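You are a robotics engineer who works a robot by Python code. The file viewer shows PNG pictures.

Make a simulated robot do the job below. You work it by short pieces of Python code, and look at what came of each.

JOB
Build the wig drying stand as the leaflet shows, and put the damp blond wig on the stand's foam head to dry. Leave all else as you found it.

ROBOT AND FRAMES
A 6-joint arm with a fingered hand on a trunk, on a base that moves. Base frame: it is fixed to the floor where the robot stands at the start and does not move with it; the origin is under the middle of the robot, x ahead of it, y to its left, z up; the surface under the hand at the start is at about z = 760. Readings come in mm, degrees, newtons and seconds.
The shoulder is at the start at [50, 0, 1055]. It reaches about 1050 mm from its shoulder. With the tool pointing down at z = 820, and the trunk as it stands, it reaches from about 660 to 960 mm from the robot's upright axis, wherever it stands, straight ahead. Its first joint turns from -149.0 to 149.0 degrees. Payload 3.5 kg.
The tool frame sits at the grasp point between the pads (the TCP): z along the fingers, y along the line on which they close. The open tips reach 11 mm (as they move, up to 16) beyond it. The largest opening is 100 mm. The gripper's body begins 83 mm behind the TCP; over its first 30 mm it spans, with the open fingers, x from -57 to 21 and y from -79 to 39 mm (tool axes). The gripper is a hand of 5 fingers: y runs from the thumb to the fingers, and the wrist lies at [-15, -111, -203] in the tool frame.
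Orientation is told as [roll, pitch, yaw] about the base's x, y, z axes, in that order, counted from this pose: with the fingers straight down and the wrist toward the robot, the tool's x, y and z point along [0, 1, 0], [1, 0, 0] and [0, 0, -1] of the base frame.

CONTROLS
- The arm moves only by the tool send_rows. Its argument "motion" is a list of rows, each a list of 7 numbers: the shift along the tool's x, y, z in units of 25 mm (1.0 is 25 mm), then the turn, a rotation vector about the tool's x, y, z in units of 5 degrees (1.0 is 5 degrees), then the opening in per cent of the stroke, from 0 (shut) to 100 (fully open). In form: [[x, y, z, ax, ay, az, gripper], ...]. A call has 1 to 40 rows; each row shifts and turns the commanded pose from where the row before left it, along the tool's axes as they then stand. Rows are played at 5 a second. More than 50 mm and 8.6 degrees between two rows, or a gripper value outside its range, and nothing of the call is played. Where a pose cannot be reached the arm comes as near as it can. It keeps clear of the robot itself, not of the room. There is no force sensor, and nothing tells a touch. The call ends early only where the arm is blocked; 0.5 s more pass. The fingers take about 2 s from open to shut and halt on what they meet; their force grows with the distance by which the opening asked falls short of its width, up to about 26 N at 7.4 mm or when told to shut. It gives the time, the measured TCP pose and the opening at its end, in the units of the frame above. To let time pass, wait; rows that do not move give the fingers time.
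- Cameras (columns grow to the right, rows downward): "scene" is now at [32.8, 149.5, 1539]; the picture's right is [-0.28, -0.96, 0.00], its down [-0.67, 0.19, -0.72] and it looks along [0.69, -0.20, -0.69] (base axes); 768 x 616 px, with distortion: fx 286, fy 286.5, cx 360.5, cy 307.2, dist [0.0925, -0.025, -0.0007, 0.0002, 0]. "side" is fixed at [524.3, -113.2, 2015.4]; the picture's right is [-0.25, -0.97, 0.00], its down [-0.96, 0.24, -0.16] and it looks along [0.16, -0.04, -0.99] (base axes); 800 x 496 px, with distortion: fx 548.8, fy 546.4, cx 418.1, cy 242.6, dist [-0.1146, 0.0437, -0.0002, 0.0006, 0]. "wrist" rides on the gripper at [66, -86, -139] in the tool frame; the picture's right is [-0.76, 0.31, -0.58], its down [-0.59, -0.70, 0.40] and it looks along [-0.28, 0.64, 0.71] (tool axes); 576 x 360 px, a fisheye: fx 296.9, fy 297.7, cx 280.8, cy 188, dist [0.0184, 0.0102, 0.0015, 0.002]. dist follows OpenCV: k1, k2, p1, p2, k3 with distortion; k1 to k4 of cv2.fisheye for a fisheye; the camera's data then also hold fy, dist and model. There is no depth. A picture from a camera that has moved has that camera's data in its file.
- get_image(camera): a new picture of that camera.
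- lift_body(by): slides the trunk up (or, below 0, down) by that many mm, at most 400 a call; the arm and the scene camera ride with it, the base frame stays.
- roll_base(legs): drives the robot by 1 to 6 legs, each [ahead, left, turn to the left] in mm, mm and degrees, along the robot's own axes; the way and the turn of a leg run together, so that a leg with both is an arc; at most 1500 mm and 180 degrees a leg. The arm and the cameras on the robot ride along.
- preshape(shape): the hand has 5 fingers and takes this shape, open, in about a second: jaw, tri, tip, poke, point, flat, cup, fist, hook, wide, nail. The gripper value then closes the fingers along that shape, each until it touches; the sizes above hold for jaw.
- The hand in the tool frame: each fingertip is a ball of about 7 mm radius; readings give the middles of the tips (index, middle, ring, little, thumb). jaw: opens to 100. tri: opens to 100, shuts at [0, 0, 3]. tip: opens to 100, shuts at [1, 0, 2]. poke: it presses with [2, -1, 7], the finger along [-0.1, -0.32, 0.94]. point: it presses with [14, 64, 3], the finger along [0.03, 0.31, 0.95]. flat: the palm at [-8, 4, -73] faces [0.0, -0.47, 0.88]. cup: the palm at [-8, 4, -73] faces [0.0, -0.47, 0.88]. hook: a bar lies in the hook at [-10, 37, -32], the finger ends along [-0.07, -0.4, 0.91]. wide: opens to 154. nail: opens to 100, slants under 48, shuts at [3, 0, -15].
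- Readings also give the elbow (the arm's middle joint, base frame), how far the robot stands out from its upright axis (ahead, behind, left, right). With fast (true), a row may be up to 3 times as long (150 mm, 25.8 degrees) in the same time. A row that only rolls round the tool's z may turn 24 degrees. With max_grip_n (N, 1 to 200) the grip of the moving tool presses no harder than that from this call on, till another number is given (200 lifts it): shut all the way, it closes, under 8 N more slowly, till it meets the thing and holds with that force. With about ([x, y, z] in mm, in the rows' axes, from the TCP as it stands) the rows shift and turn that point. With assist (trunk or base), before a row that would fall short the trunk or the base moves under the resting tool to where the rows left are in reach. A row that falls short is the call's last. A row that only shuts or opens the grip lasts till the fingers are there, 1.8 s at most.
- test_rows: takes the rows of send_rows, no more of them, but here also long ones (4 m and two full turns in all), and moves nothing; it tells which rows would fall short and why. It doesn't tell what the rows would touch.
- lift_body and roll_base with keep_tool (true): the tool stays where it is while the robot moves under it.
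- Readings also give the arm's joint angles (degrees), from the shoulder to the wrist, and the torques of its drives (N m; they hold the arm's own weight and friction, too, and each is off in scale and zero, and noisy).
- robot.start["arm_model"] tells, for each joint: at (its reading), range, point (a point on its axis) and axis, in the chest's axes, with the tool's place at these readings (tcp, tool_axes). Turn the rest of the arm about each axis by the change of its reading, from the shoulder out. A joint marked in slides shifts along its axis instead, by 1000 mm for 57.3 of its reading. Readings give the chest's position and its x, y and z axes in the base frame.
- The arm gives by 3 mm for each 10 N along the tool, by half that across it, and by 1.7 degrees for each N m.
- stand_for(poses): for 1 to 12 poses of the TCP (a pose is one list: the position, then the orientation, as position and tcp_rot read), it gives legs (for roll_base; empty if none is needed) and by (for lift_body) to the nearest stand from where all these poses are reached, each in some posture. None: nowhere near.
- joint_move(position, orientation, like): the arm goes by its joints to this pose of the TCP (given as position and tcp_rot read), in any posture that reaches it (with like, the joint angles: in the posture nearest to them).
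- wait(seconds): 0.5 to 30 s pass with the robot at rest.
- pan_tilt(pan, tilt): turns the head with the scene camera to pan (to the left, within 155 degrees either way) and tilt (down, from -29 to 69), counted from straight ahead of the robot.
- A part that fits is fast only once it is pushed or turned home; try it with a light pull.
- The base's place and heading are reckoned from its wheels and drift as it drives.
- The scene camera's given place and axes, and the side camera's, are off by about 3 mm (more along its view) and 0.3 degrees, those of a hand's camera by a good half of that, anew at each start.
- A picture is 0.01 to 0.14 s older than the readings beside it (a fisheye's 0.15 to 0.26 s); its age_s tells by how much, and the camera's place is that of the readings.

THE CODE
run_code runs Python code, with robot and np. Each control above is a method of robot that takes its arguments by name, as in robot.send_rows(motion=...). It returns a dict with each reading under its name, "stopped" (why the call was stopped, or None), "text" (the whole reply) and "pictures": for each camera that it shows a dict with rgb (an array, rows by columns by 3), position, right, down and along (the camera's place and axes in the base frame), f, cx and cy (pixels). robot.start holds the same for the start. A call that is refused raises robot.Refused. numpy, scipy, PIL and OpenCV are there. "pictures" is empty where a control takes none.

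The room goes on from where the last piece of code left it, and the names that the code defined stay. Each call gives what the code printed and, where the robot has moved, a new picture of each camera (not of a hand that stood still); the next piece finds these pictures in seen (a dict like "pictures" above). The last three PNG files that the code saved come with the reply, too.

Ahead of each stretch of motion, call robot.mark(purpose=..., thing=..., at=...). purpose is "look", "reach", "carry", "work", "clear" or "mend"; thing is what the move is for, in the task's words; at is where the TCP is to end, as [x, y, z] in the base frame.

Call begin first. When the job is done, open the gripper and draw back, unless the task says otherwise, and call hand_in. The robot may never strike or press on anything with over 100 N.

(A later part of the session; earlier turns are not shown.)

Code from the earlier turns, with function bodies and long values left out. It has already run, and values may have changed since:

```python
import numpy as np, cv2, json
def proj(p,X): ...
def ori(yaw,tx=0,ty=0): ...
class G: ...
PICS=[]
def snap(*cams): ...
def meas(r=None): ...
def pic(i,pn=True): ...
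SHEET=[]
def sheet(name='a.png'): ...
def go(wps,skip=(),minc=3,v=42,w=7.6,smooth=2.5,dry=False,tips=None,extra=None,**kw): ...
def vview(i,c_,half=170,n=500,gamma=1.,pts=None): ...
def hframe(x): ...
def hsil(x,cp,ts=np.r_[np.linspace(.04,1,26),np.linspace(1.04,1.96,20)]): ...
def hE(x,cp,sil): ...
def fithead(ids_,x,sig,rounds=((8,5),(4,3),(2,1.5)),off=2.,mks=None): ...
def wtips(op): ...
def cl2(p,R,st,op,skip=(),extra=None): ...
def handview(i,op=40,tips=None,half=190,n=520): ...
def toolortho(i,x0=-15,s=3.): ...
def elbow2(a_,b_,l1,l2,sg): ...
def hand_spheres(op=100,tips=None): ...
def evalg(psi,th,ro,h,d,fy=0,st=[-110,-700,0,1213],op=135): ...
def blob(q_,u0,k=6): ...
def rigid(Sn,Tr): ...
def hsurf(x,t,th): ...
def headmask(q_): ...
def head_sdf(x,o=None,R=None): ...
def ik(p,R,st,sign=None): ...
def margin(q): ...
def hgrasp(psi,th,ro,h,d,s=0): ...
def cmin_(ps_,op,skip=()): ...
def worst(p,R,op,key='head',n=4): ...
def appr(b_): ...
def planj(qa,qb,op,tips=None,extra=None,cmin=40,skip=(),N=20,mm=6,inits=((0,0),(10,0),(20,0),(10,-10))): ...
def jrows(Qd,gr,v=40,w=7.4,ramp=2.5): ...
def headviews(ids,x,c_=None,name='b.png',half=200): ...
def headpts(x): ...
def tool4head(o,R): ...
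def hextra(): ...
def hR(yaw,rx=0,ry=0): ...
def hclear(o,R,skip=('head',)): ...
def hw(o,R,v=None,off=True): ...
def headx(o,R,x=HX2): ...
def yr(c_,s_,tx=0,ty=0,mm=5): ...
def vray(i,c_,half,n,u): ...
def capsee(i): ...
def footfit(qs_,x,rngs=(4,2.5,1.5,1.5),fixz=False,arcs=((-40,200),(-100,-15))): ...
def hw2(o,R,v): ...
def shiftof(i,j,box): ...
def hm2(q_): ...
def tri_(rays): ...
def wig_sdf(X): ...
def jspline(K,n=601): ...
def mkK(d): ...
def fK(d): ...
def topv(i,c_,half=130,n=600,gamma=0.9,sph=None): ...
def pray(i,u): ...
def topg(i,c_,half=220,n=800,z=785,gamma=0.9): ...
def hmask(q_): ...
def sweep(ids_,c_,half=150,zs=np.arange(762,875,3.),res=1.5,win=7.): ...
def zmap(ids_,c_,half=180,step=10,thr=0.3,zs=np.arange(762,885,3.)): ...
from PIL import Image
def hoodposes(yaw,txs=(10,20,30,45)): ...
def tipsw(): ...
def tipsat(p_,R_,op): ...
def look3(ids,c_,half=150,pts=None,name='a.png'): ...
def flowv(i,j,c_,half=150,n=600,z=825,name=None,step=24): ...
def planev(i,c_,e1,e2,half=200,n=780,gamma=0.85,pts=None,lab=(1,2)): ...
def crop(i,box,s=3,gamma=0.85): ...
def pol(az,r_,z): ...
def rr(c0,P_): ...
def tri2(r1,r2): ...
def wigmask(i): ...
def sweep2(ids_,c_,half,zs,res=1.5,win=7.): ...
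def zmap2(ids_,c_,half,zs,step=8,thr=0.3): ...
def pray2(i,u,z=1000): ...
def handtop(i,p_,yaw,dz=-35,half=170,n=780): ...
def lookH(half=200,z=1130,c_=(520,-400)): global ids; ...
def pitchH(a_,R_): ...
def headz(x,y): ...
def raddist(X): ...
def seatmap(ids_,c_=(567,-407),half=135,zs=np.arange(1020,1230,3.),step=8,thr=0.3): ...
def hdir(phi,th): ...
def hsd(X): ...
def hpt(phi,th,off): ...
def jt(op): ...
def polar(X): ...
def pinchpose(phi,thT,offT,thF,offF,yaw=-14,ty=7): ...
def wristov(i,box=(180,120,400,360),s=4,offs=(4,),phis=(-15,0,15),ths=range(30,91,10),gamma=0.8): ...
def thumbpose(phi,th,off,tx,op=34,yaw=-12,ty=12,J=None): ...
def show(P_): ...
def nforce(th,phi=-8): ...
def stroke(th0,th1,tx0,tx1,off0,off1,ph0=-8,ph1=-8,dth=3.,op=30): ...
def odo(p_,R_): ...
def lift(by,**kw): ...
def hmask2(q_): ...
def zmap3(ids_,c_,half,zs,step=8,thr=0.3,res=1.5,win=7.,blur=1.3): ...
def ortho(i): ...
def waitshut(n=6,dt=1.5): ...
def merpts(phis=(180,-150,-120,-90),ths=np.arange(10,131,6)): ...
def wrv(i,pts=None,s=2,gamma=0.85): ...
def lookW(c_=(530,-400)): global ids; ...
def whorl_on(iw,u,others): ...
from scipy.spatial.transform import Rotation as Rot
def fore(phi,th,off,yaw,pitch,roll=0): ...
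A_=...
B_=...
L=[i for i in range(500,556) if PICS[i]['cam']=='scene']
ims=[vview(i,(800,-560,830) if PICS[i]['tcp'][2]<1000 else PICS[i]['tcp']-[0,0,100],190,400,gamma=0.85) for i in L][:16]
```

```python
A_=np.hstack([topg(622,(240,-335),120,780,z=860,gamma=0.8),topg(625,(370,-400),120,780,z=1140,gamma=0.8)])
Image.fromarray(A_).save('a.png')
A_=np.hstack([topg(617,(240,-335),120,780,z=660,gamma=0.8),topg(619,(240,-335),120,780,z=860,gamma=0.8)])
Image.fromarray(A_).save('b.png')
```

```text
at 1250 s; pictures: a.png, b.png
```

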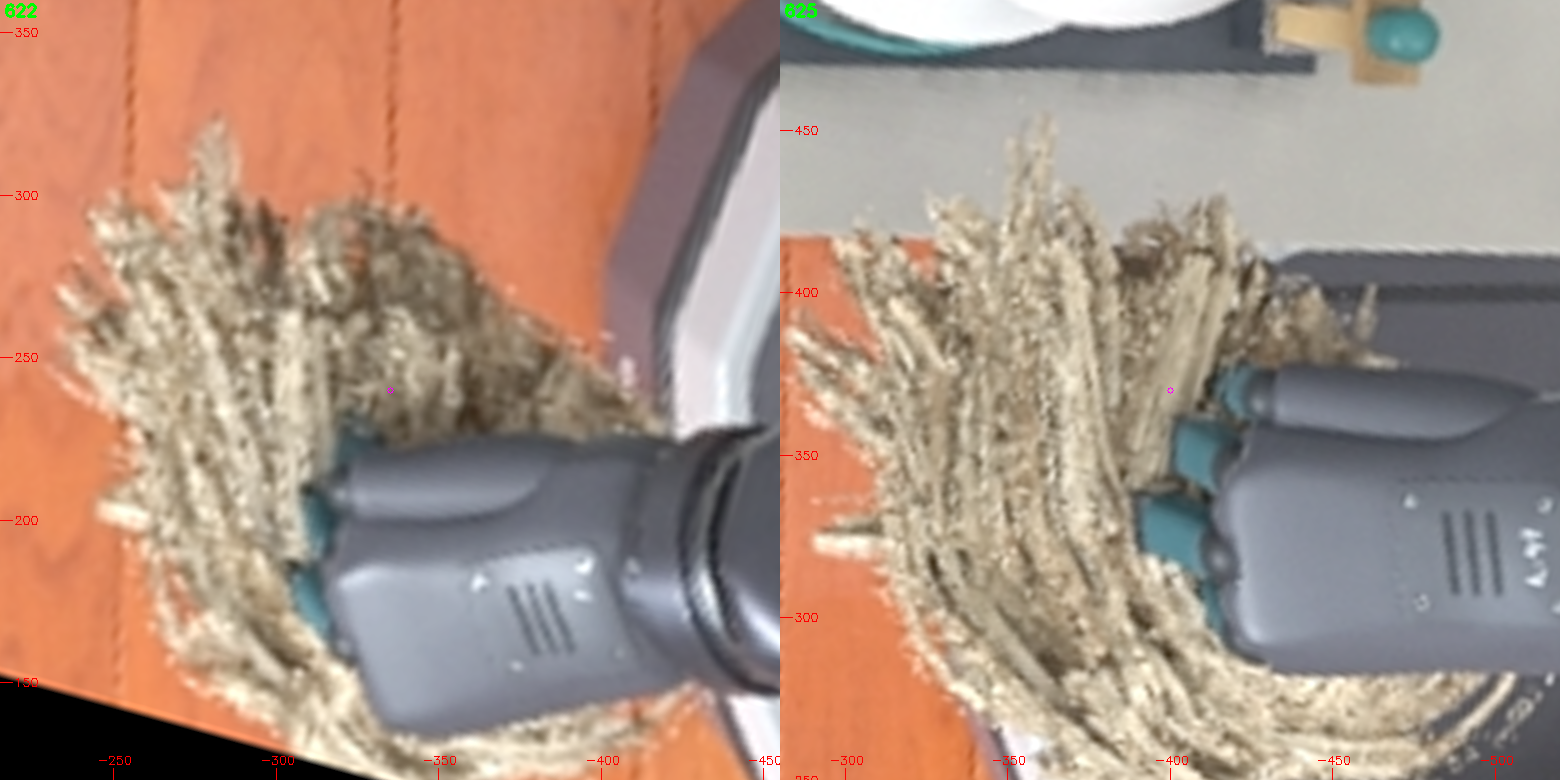

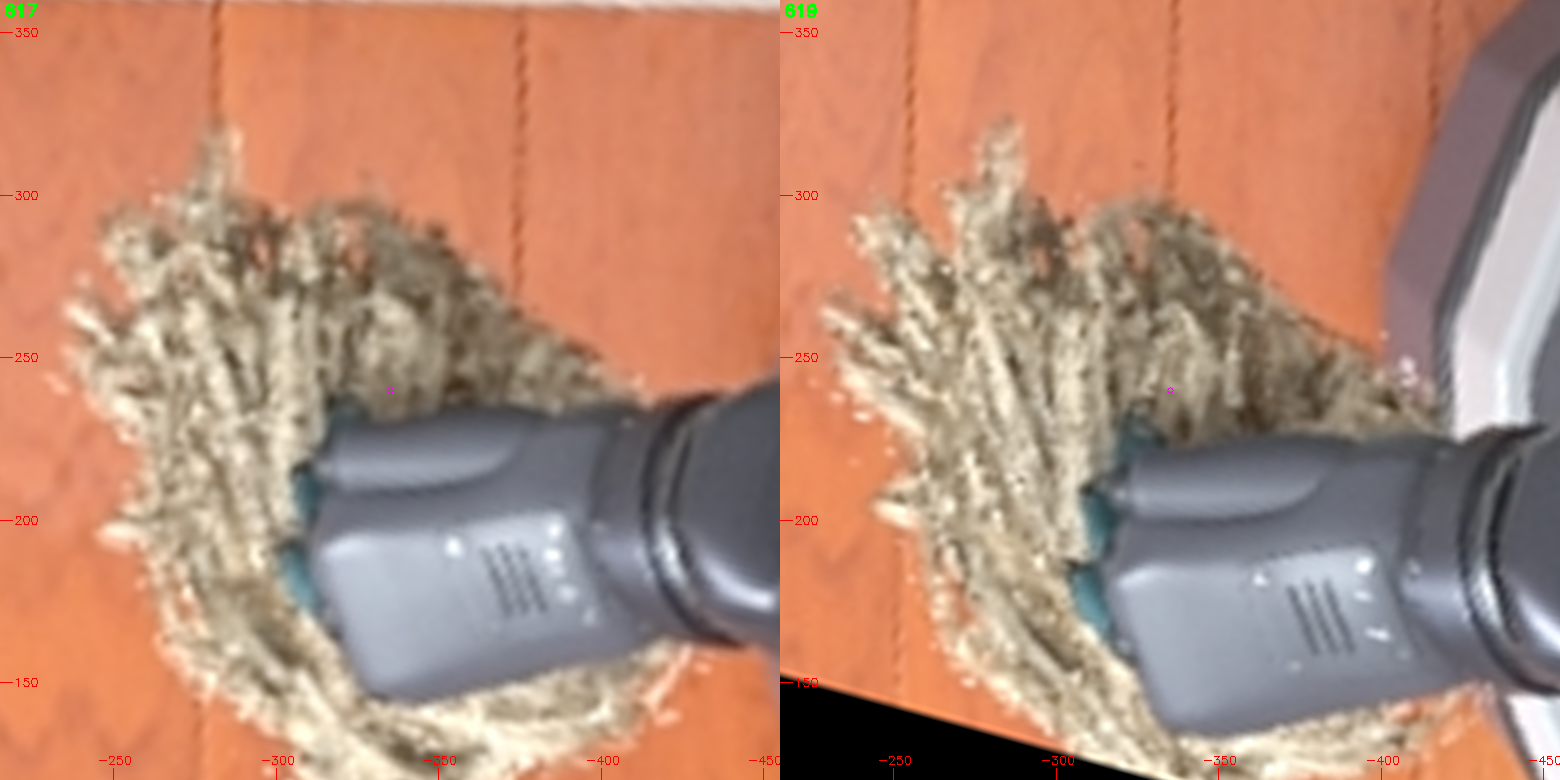

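```python
r=go([((555,-300,1225),ori(70,0,2),0,10),((545,-295,1300),ori(62,0,0),0,10)],skip=('wig',))
ids=snap('side','scene','wrist')
SHEET.clear(); SHEET.append(topg(ids['side'],(540,-310),170,780,z=1220,gamma=1.0)); SHEET.append(vview(ids['scene'],(540,-310,1190),170,780,gamma=0.85)); sheet('a.png')
Image.fromarray(wrv(ids['wrist'])).save('b.png')
```

```text
rows 17 margin 24.0 jump 2 qmin [-51. 104.   0.  12.   6. -78. -30.] qmax [-44. 114.   0.  14.  22. -74. -10.] {'head': 53}
t 1256.7 at [ 547.3 -295.7 1300.1] err [ 2.3 -0.7  0.1] rerr [-0.22  0.23  0.4 ] w 2.7 F [ 0.5  0.7 -2.4] t6 0.0
pics {'side': 661, 'scene': 662, 'wrist': 663}
at 1259 s; pictures: scene, wrist, side, a.png, b.png
```

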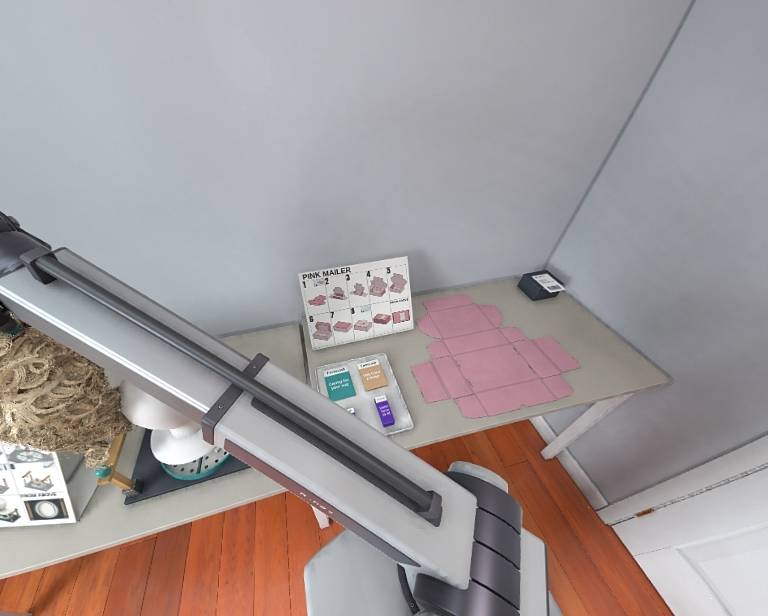

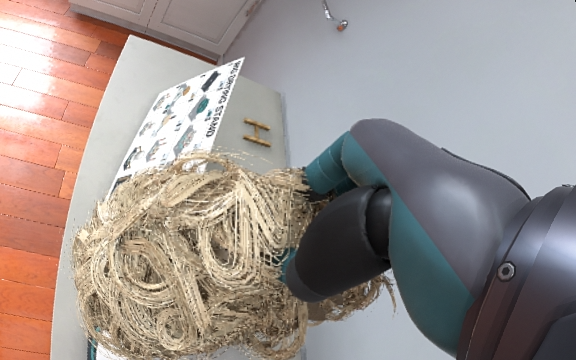

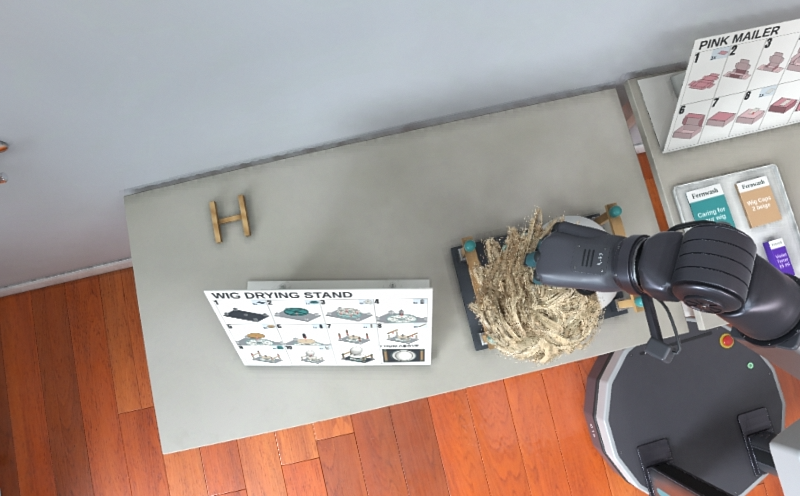

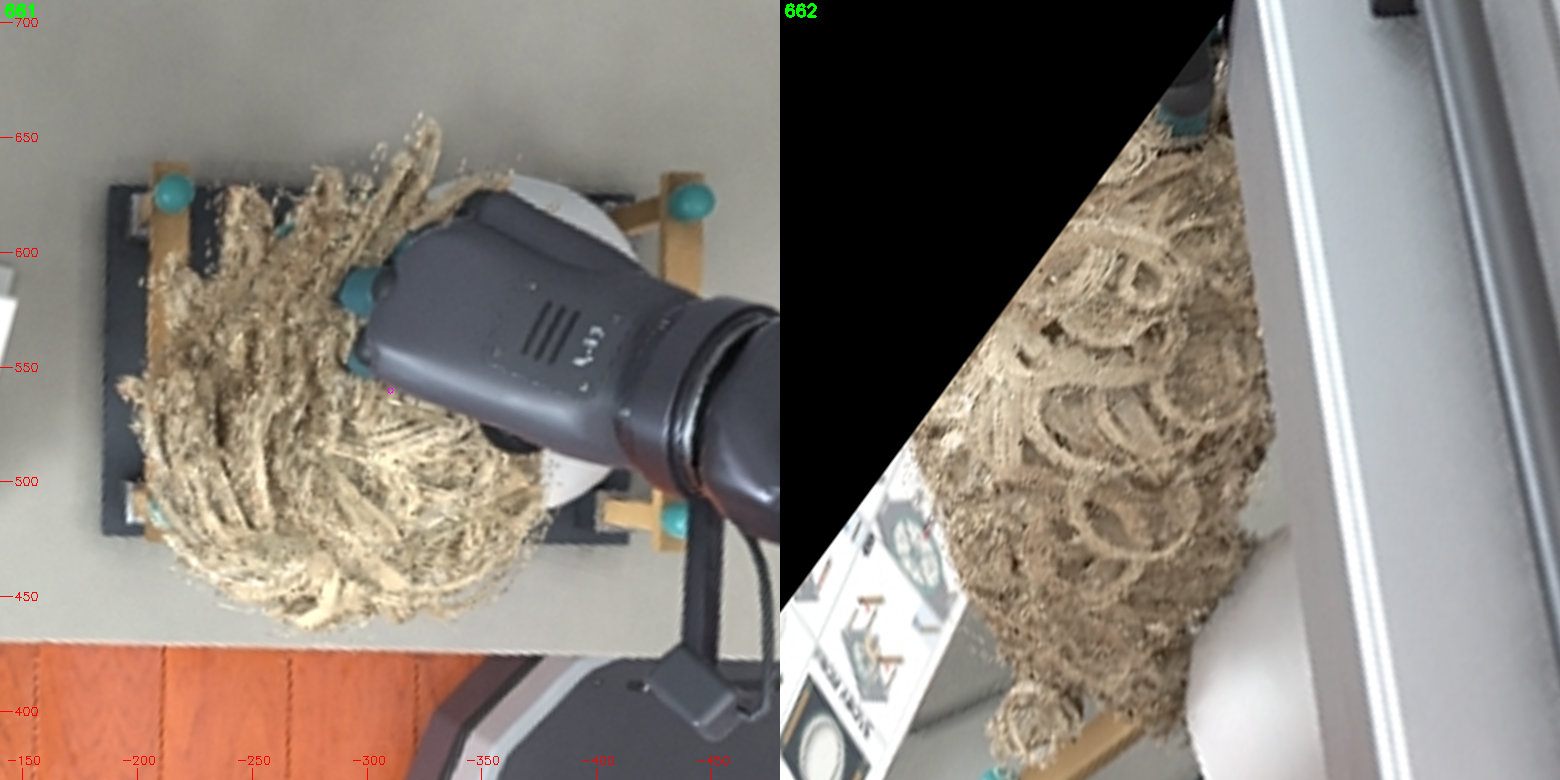

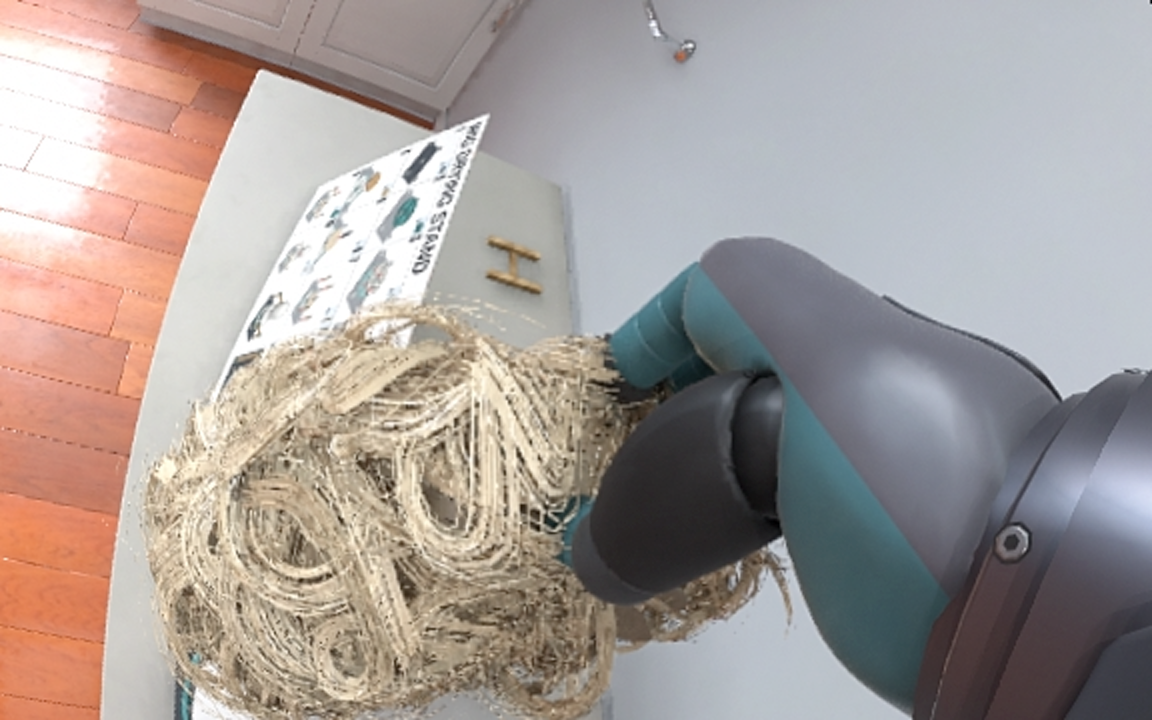

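```python
p,R=meas()
for u in [(430,380),(490,430),(460,530),(400,700),(250,720),(350,520),(135,440)]:
    cp,d=vray(662,(540,-310,1190),170,780,u)
    print(u,[((cp+d*(y-cp[1])/d[1])-p).round(0).tolist() for y in (-360,-330,-300,-270)])
Image.fromarray(np.hstack([crop(662,(0,300,160,480),s=5,gamma=0.8),crop(659,(40,315,200,495),s=5,gamma=0.8)])).save('a.png')
Image.fromarray(np.vstack([crop(663,(130,240,430,360),s=5,gamma=0.8),crop(627,(130,240,430,360),s=5,gamma=0.8)])).save('b.png')
```

```text
(430, 380) [[-35.0, -64.0, -62.0], [-3.0, -34.0, -96.0], [29.0, -4.0, -131.0], [62.0, 26.0, -165.0]]
(490, 430) [[3.0, -64.0, -110.0], [38.0, -34.0, -148.0], [73.0, -4.0, -185.0], [108.0, 26.0, -223.0]]
(460, 530) [[-15.0, -64.0, -156.0], [19.0, -34.0, -197.0], [53.0, -4.0, -238.0], [87.0, 26.0, -279.0]]
(400, 700) [[-52.0, -64.0, -235.0], [-20.0, -34.0, -282.0], [11.0, -4.0, -329.0], [42.0, 26.0, -376.0]]
(250, 720) [[-139.0, -64.0, -179.0], [-115.0, -34.0, -222.0], [-90.0, -4.0, -264.0], [-65.0, 26.0, -307.0]]
(350, 520) [[-81.0, -64.0, -108.0], [-52.0, -34.0, -145.0], [-23.0, -4.0, -183.0], [6.0, 26.0, -220.0]]
(135, 440) [[-181.0, -64.0, -8.0], [-159.0, -34.0, -38.0], [-138.0, -4.0, -68.0], [-116.0, 26.0, -98.0]]
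at 1259 s; pictures: a.png, b.png
```

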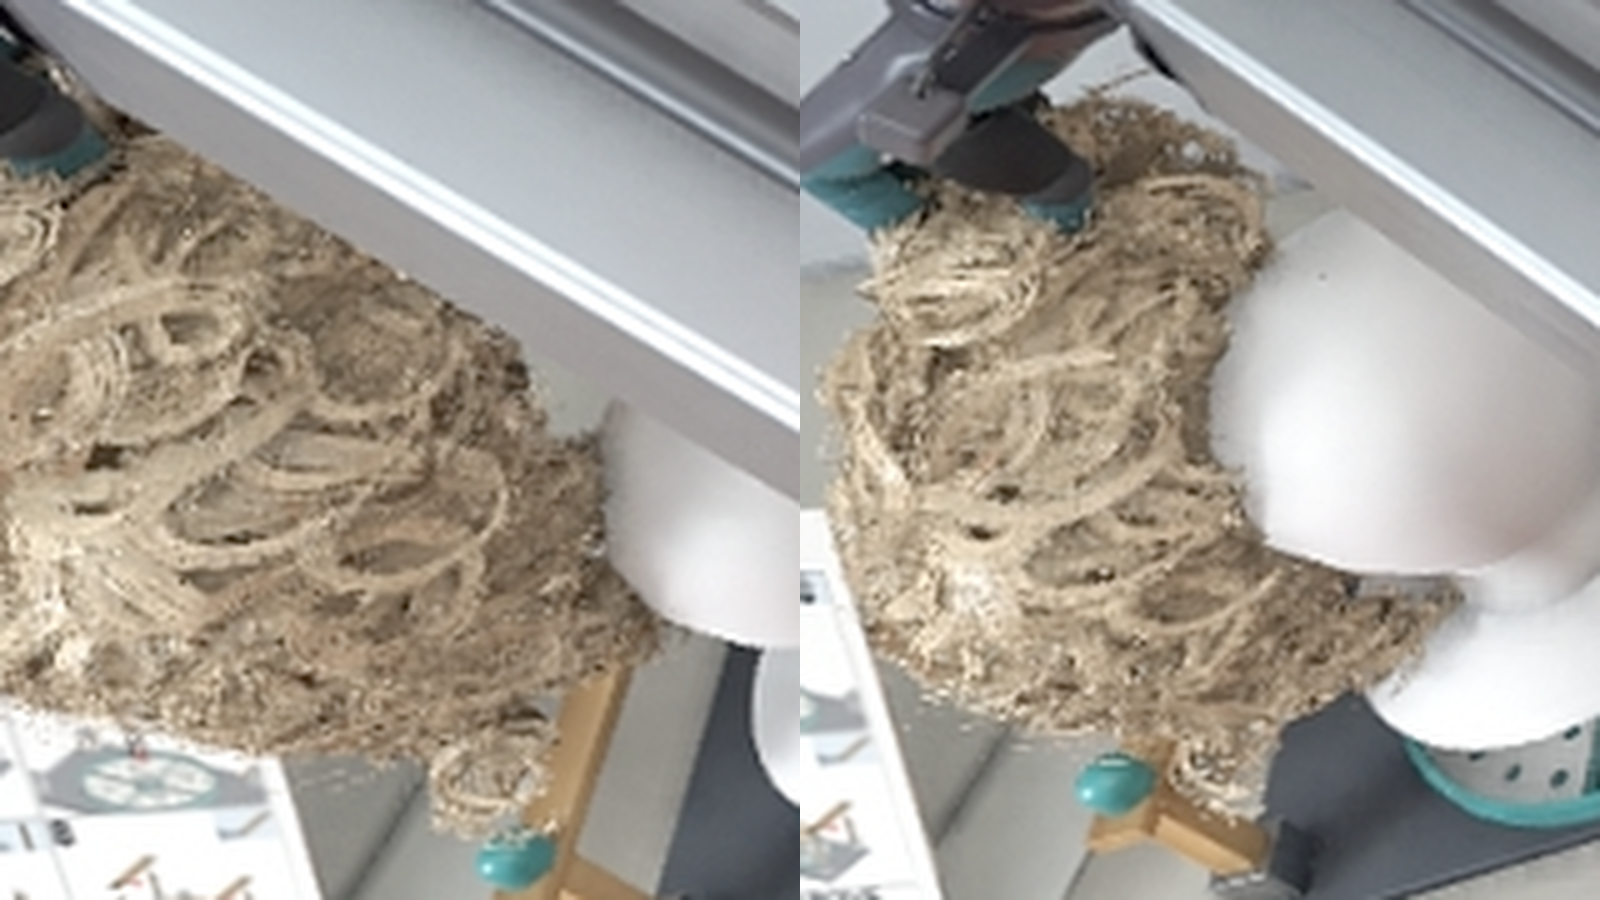

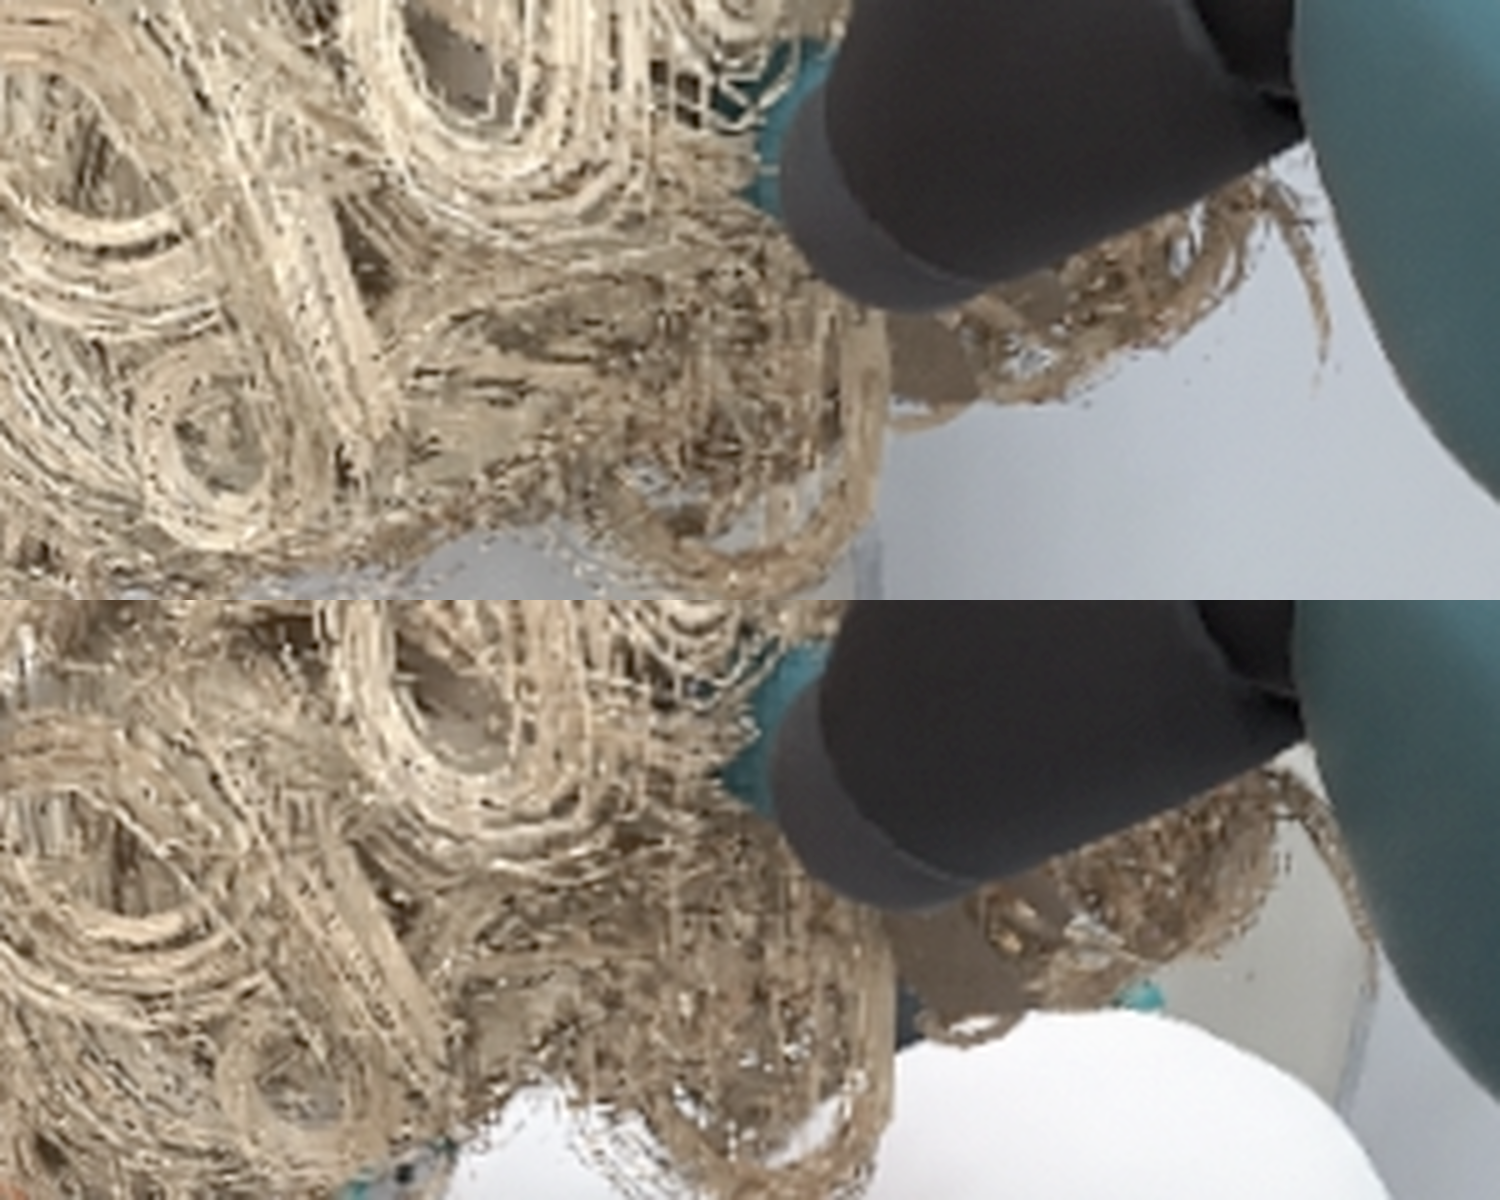

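```python
robot.mark(purpose='carry',thing='damp blond wig',at=[640,-410,1140])
r=go([((440,-315,1270),ori(78,0,2),0,22),((385,-385,1215),ori(93,0,4),0,18),((415,-410,1203),ori(95,0,4),0,9),((450,-418,1200),ori(95,0,4),0,6),((485,-448,1198),ori(90,0,4),0,6)],skip=('wig',))
lookW((500,-430))
```

```text
rows 33 margin 23.7 jump 3 qmin [-54. 109.   0.   5.   7. -86. -45.] qmax [-39. 114.   0.  13.  30. -78. -10.] {'head': 61}
t 1266.8 at [ 488.4 -446.7 1198.7] err [3.4 1.3 0.7] rerr [-0.2 -0.1  0.3] w 2.7 F [-0.2  1.  -2.2] t6 -0.03
pics {'side': 664, 'scene': 665, 'wrist': 666}
[[481.0, -437.0, 1197.0], [499.0, -435.0, 1193.0], [516.0, -443.0, 1197.0], [531.0, -442.0, 1208.0], [489.0, -454.0, 1195.0]]
at 1269 s; pictures: scene, wrist, side, a.png, b.png
```

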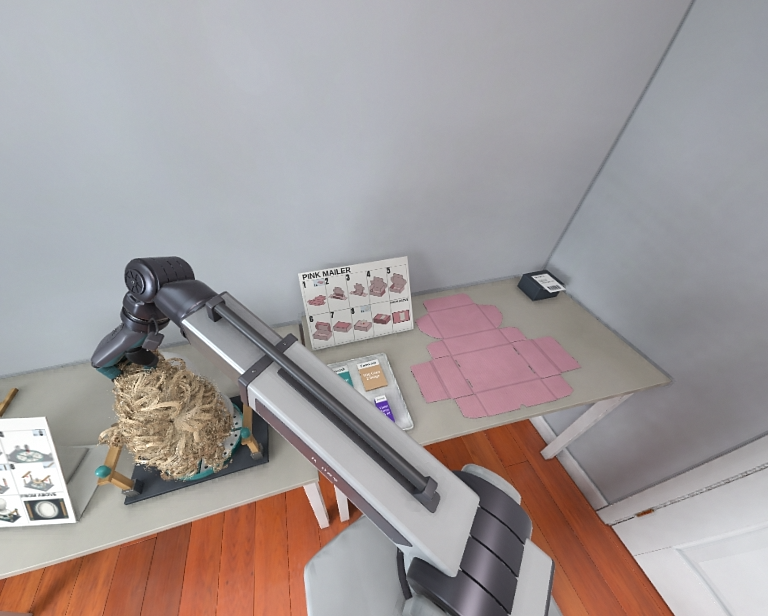

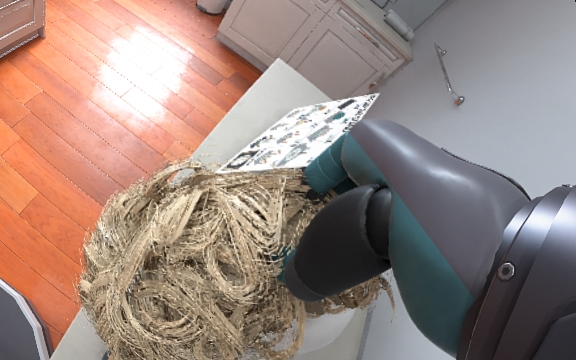

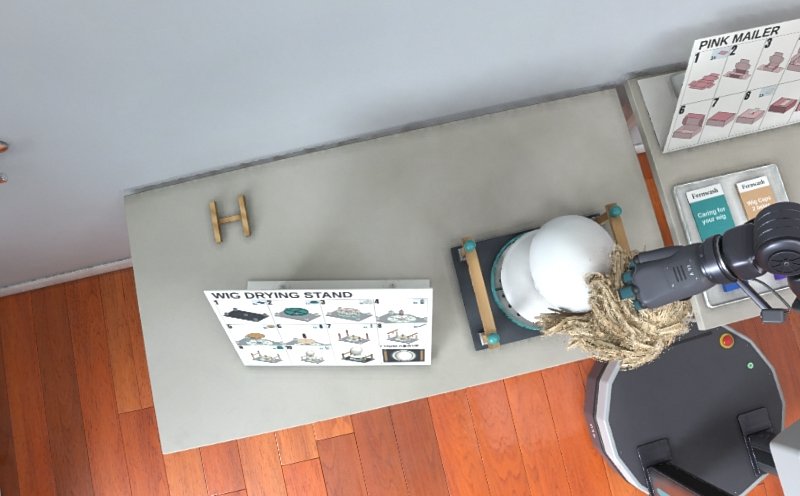

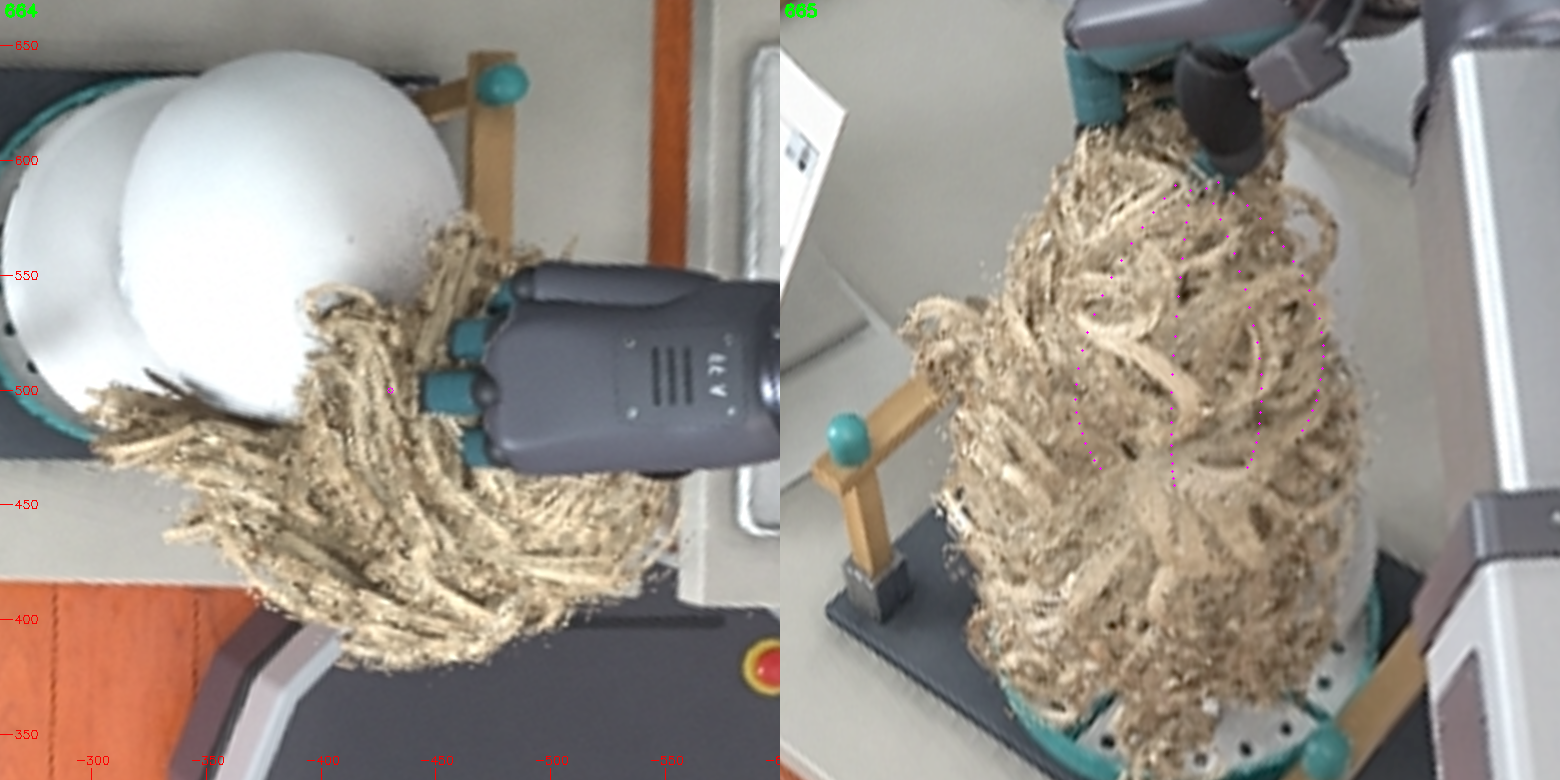

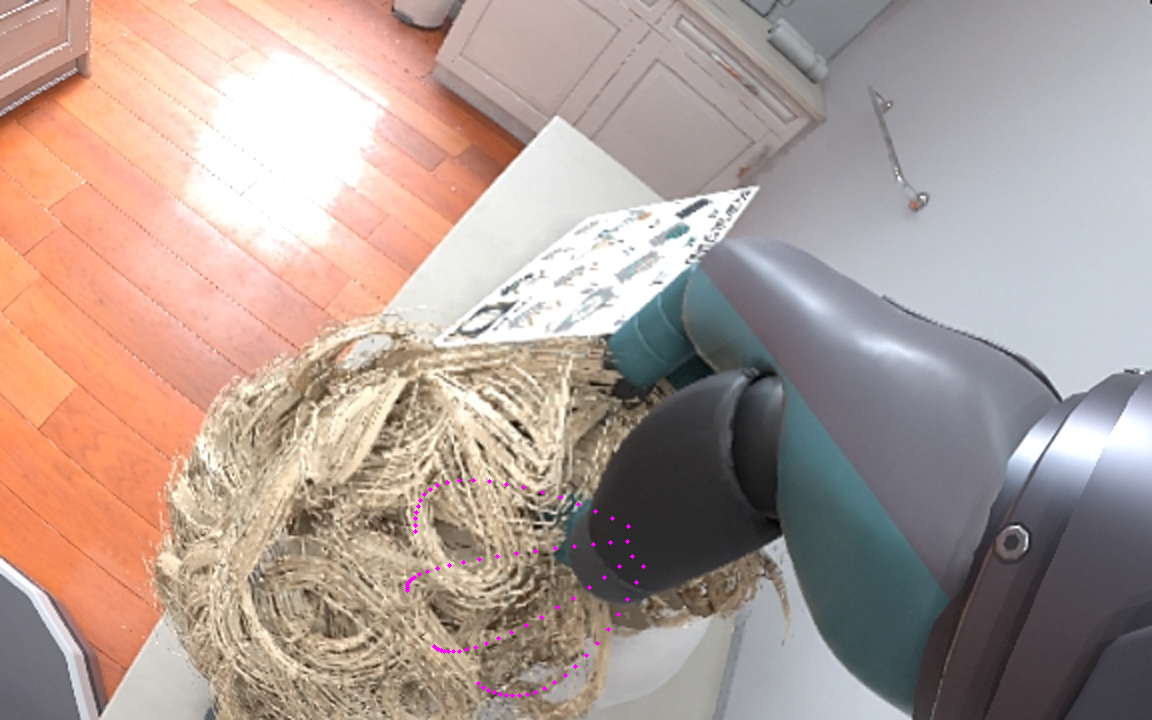

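```python
r=go([((510,-485,1198),ori(82,0,4),0,7),((535,-515,1198),ori(72,0,4),0,7)],skip=('wig',))
lookW((530,-470))
```

```text
rows 16 margin 23.4 jump 1 qmin [-39. 109.   0.   4.  25. -86. -44.] qmax [-33. 110.   0.   6.  30. -82. -35.] {'head': 61}
t 1272.2 at [ 539.2 -514.2 1199.5] err [4.2 0.8 1.5] rerr [-0.22 -0.03  0.2 ] w 2.2 F [ 0.4  0.5 -1.7] t6 0.01
pics {'side': 667, 'scene': 668, 'wrist': 669}
[[536.0, -503.0, 1198.0], [553.0, -506.0, 1194.0], [567.0, -519.0, 1198.0], [581.0, -523.0, 1208.0], [539.0, -522.0, 1196.0]]
at 1274 s; pictures: scene, wrist, side, a.png, b.png
```

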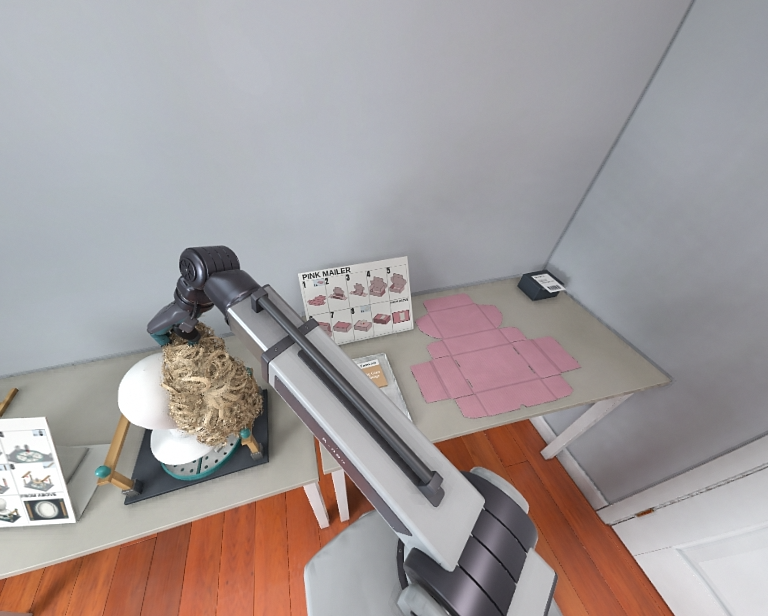

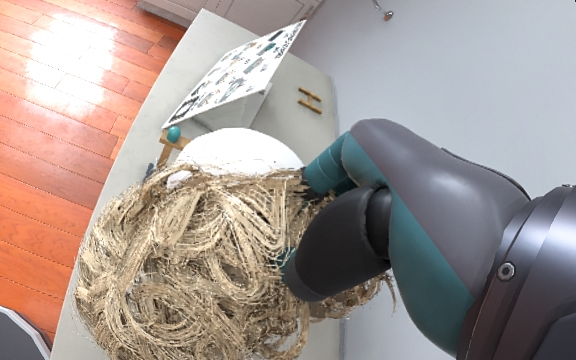

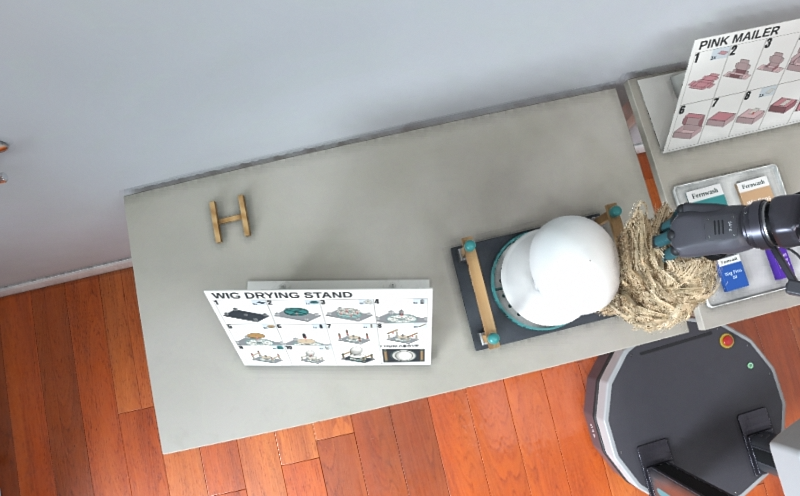

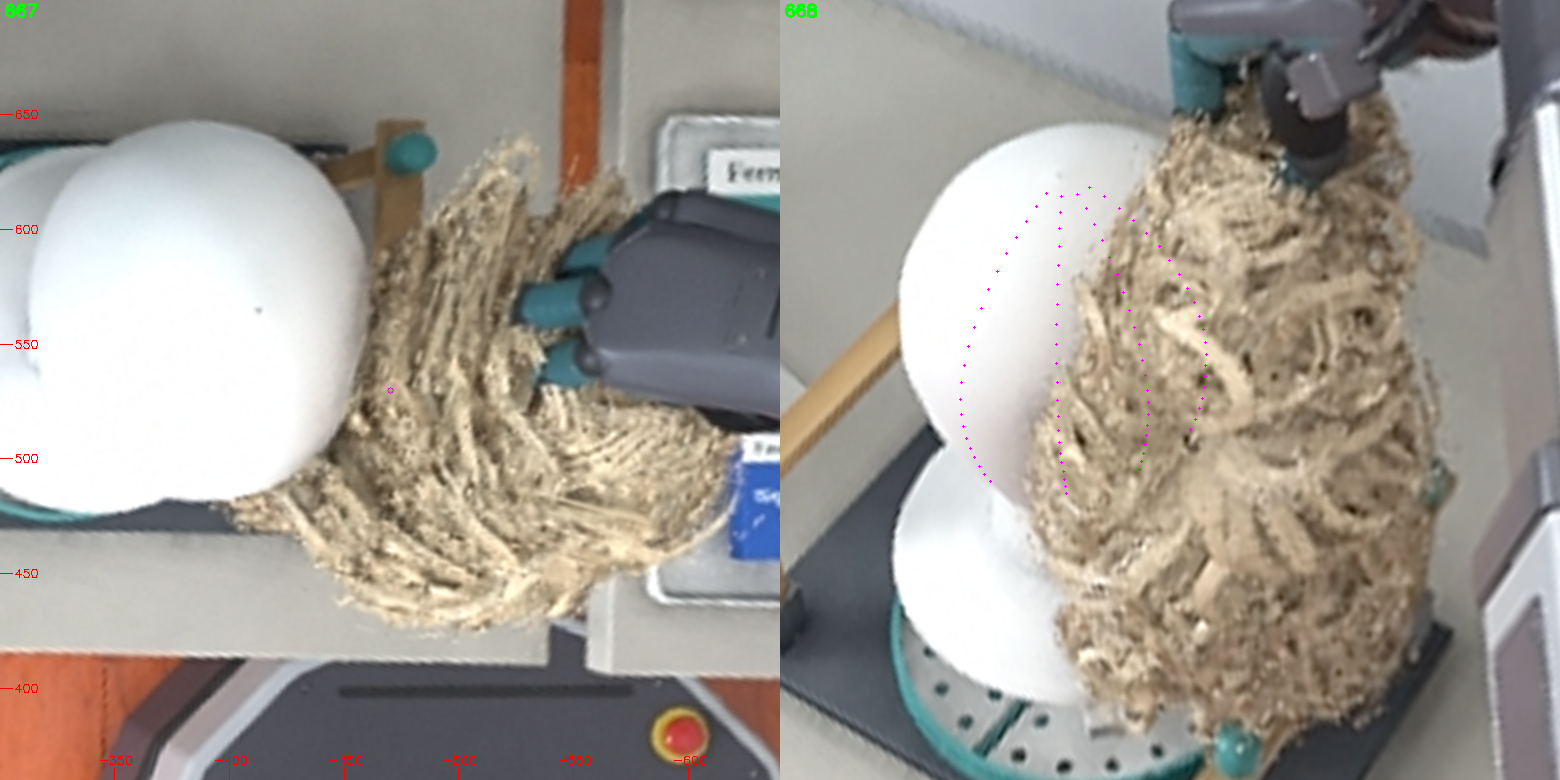

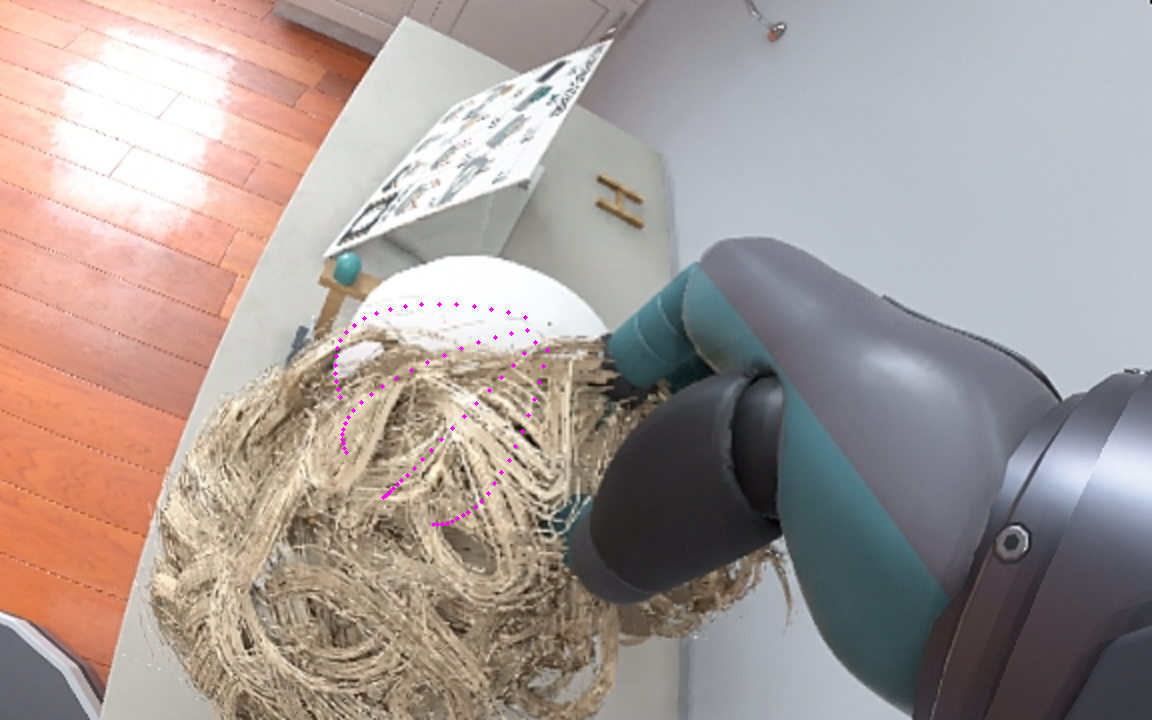

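```python
POSE={626:((342.5,-398.9,1213.2),95.3),662:((547.3,-295.7,1300.1),62.4),668:((539.2,-514.2,1199.5),72.2),625:((342.5,-398.9,1213.2),95.3),661:((547.3,-295.7,1300.1),62.4),622:((211.6,-331.7,933.4),112.),667:((539.2,-514.2,1199.5),72.2),627:((342.5,-398.9,1213.2),95.3),663:((547.3,-295.7,1300.1),62.4)}
def capw(i,Xc):   # cap frame (x along hand yaw-76) -> world
    p_,yw=POSE[i]; return np.array(Xc)@Rot.from_euler('z',yw-76,degrees=True).as_matrix().T+np.array(p_)
def capview(i,y0,slant=0,half=150,n=600,gamma=0.8):
    t=np.linspace(-half,half,n); A_,B_=np.meshgrid(t,t); Xc=np.stack([A_-20,y0+np.tan(np.radians(slant))*(A_-20),-B_-120],-1).reshape(-1,3)
    u=proj(pic(i),capw(i,Xc)).reshape(n,n,2).astype(np.float32); im=cv2.remap(PICS[i]['rgb'],u[...,0],u[...,1],cv2.INTER_CUBIC); im=np.ascontiguousarray((255*(im/255.)**gamma).astype(np.uint8))
    for s in range(-150,131,50):
        k=int((s+20+half)/(2*half)*(n-1)); cv2.line(im,(k,n-10),(k,n),(255,0,0),1); cv2.putText(im,str(s),(k-12,n-14),0,0.4,(255,0,0),1)
    for s in range(0,-271,-50):
        k=int((-s-120+half)/(2*half)*(n-1)); cv2.line(im,(0,k),(10,k),(255,0,0),1); cv2.putText(im,str(s),(12,k+4),0,0.4,(255,0,0),1)
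    cv2.putText(im,str(i),(40,16),0,0.55,(0,255,0),2); return im
Image.fromarray(np.hstack([capview(i,-50) for i in (626,668,662)])).save('a.png')
Image.fromarray(np.hstack([vview(i,capw(i,(0,-30,-110)),120,600,gamma=0.75) for i in (626,668,662)])).save('b.png')
```

```text
at 1274 s; pictures: a.png, b.png
```

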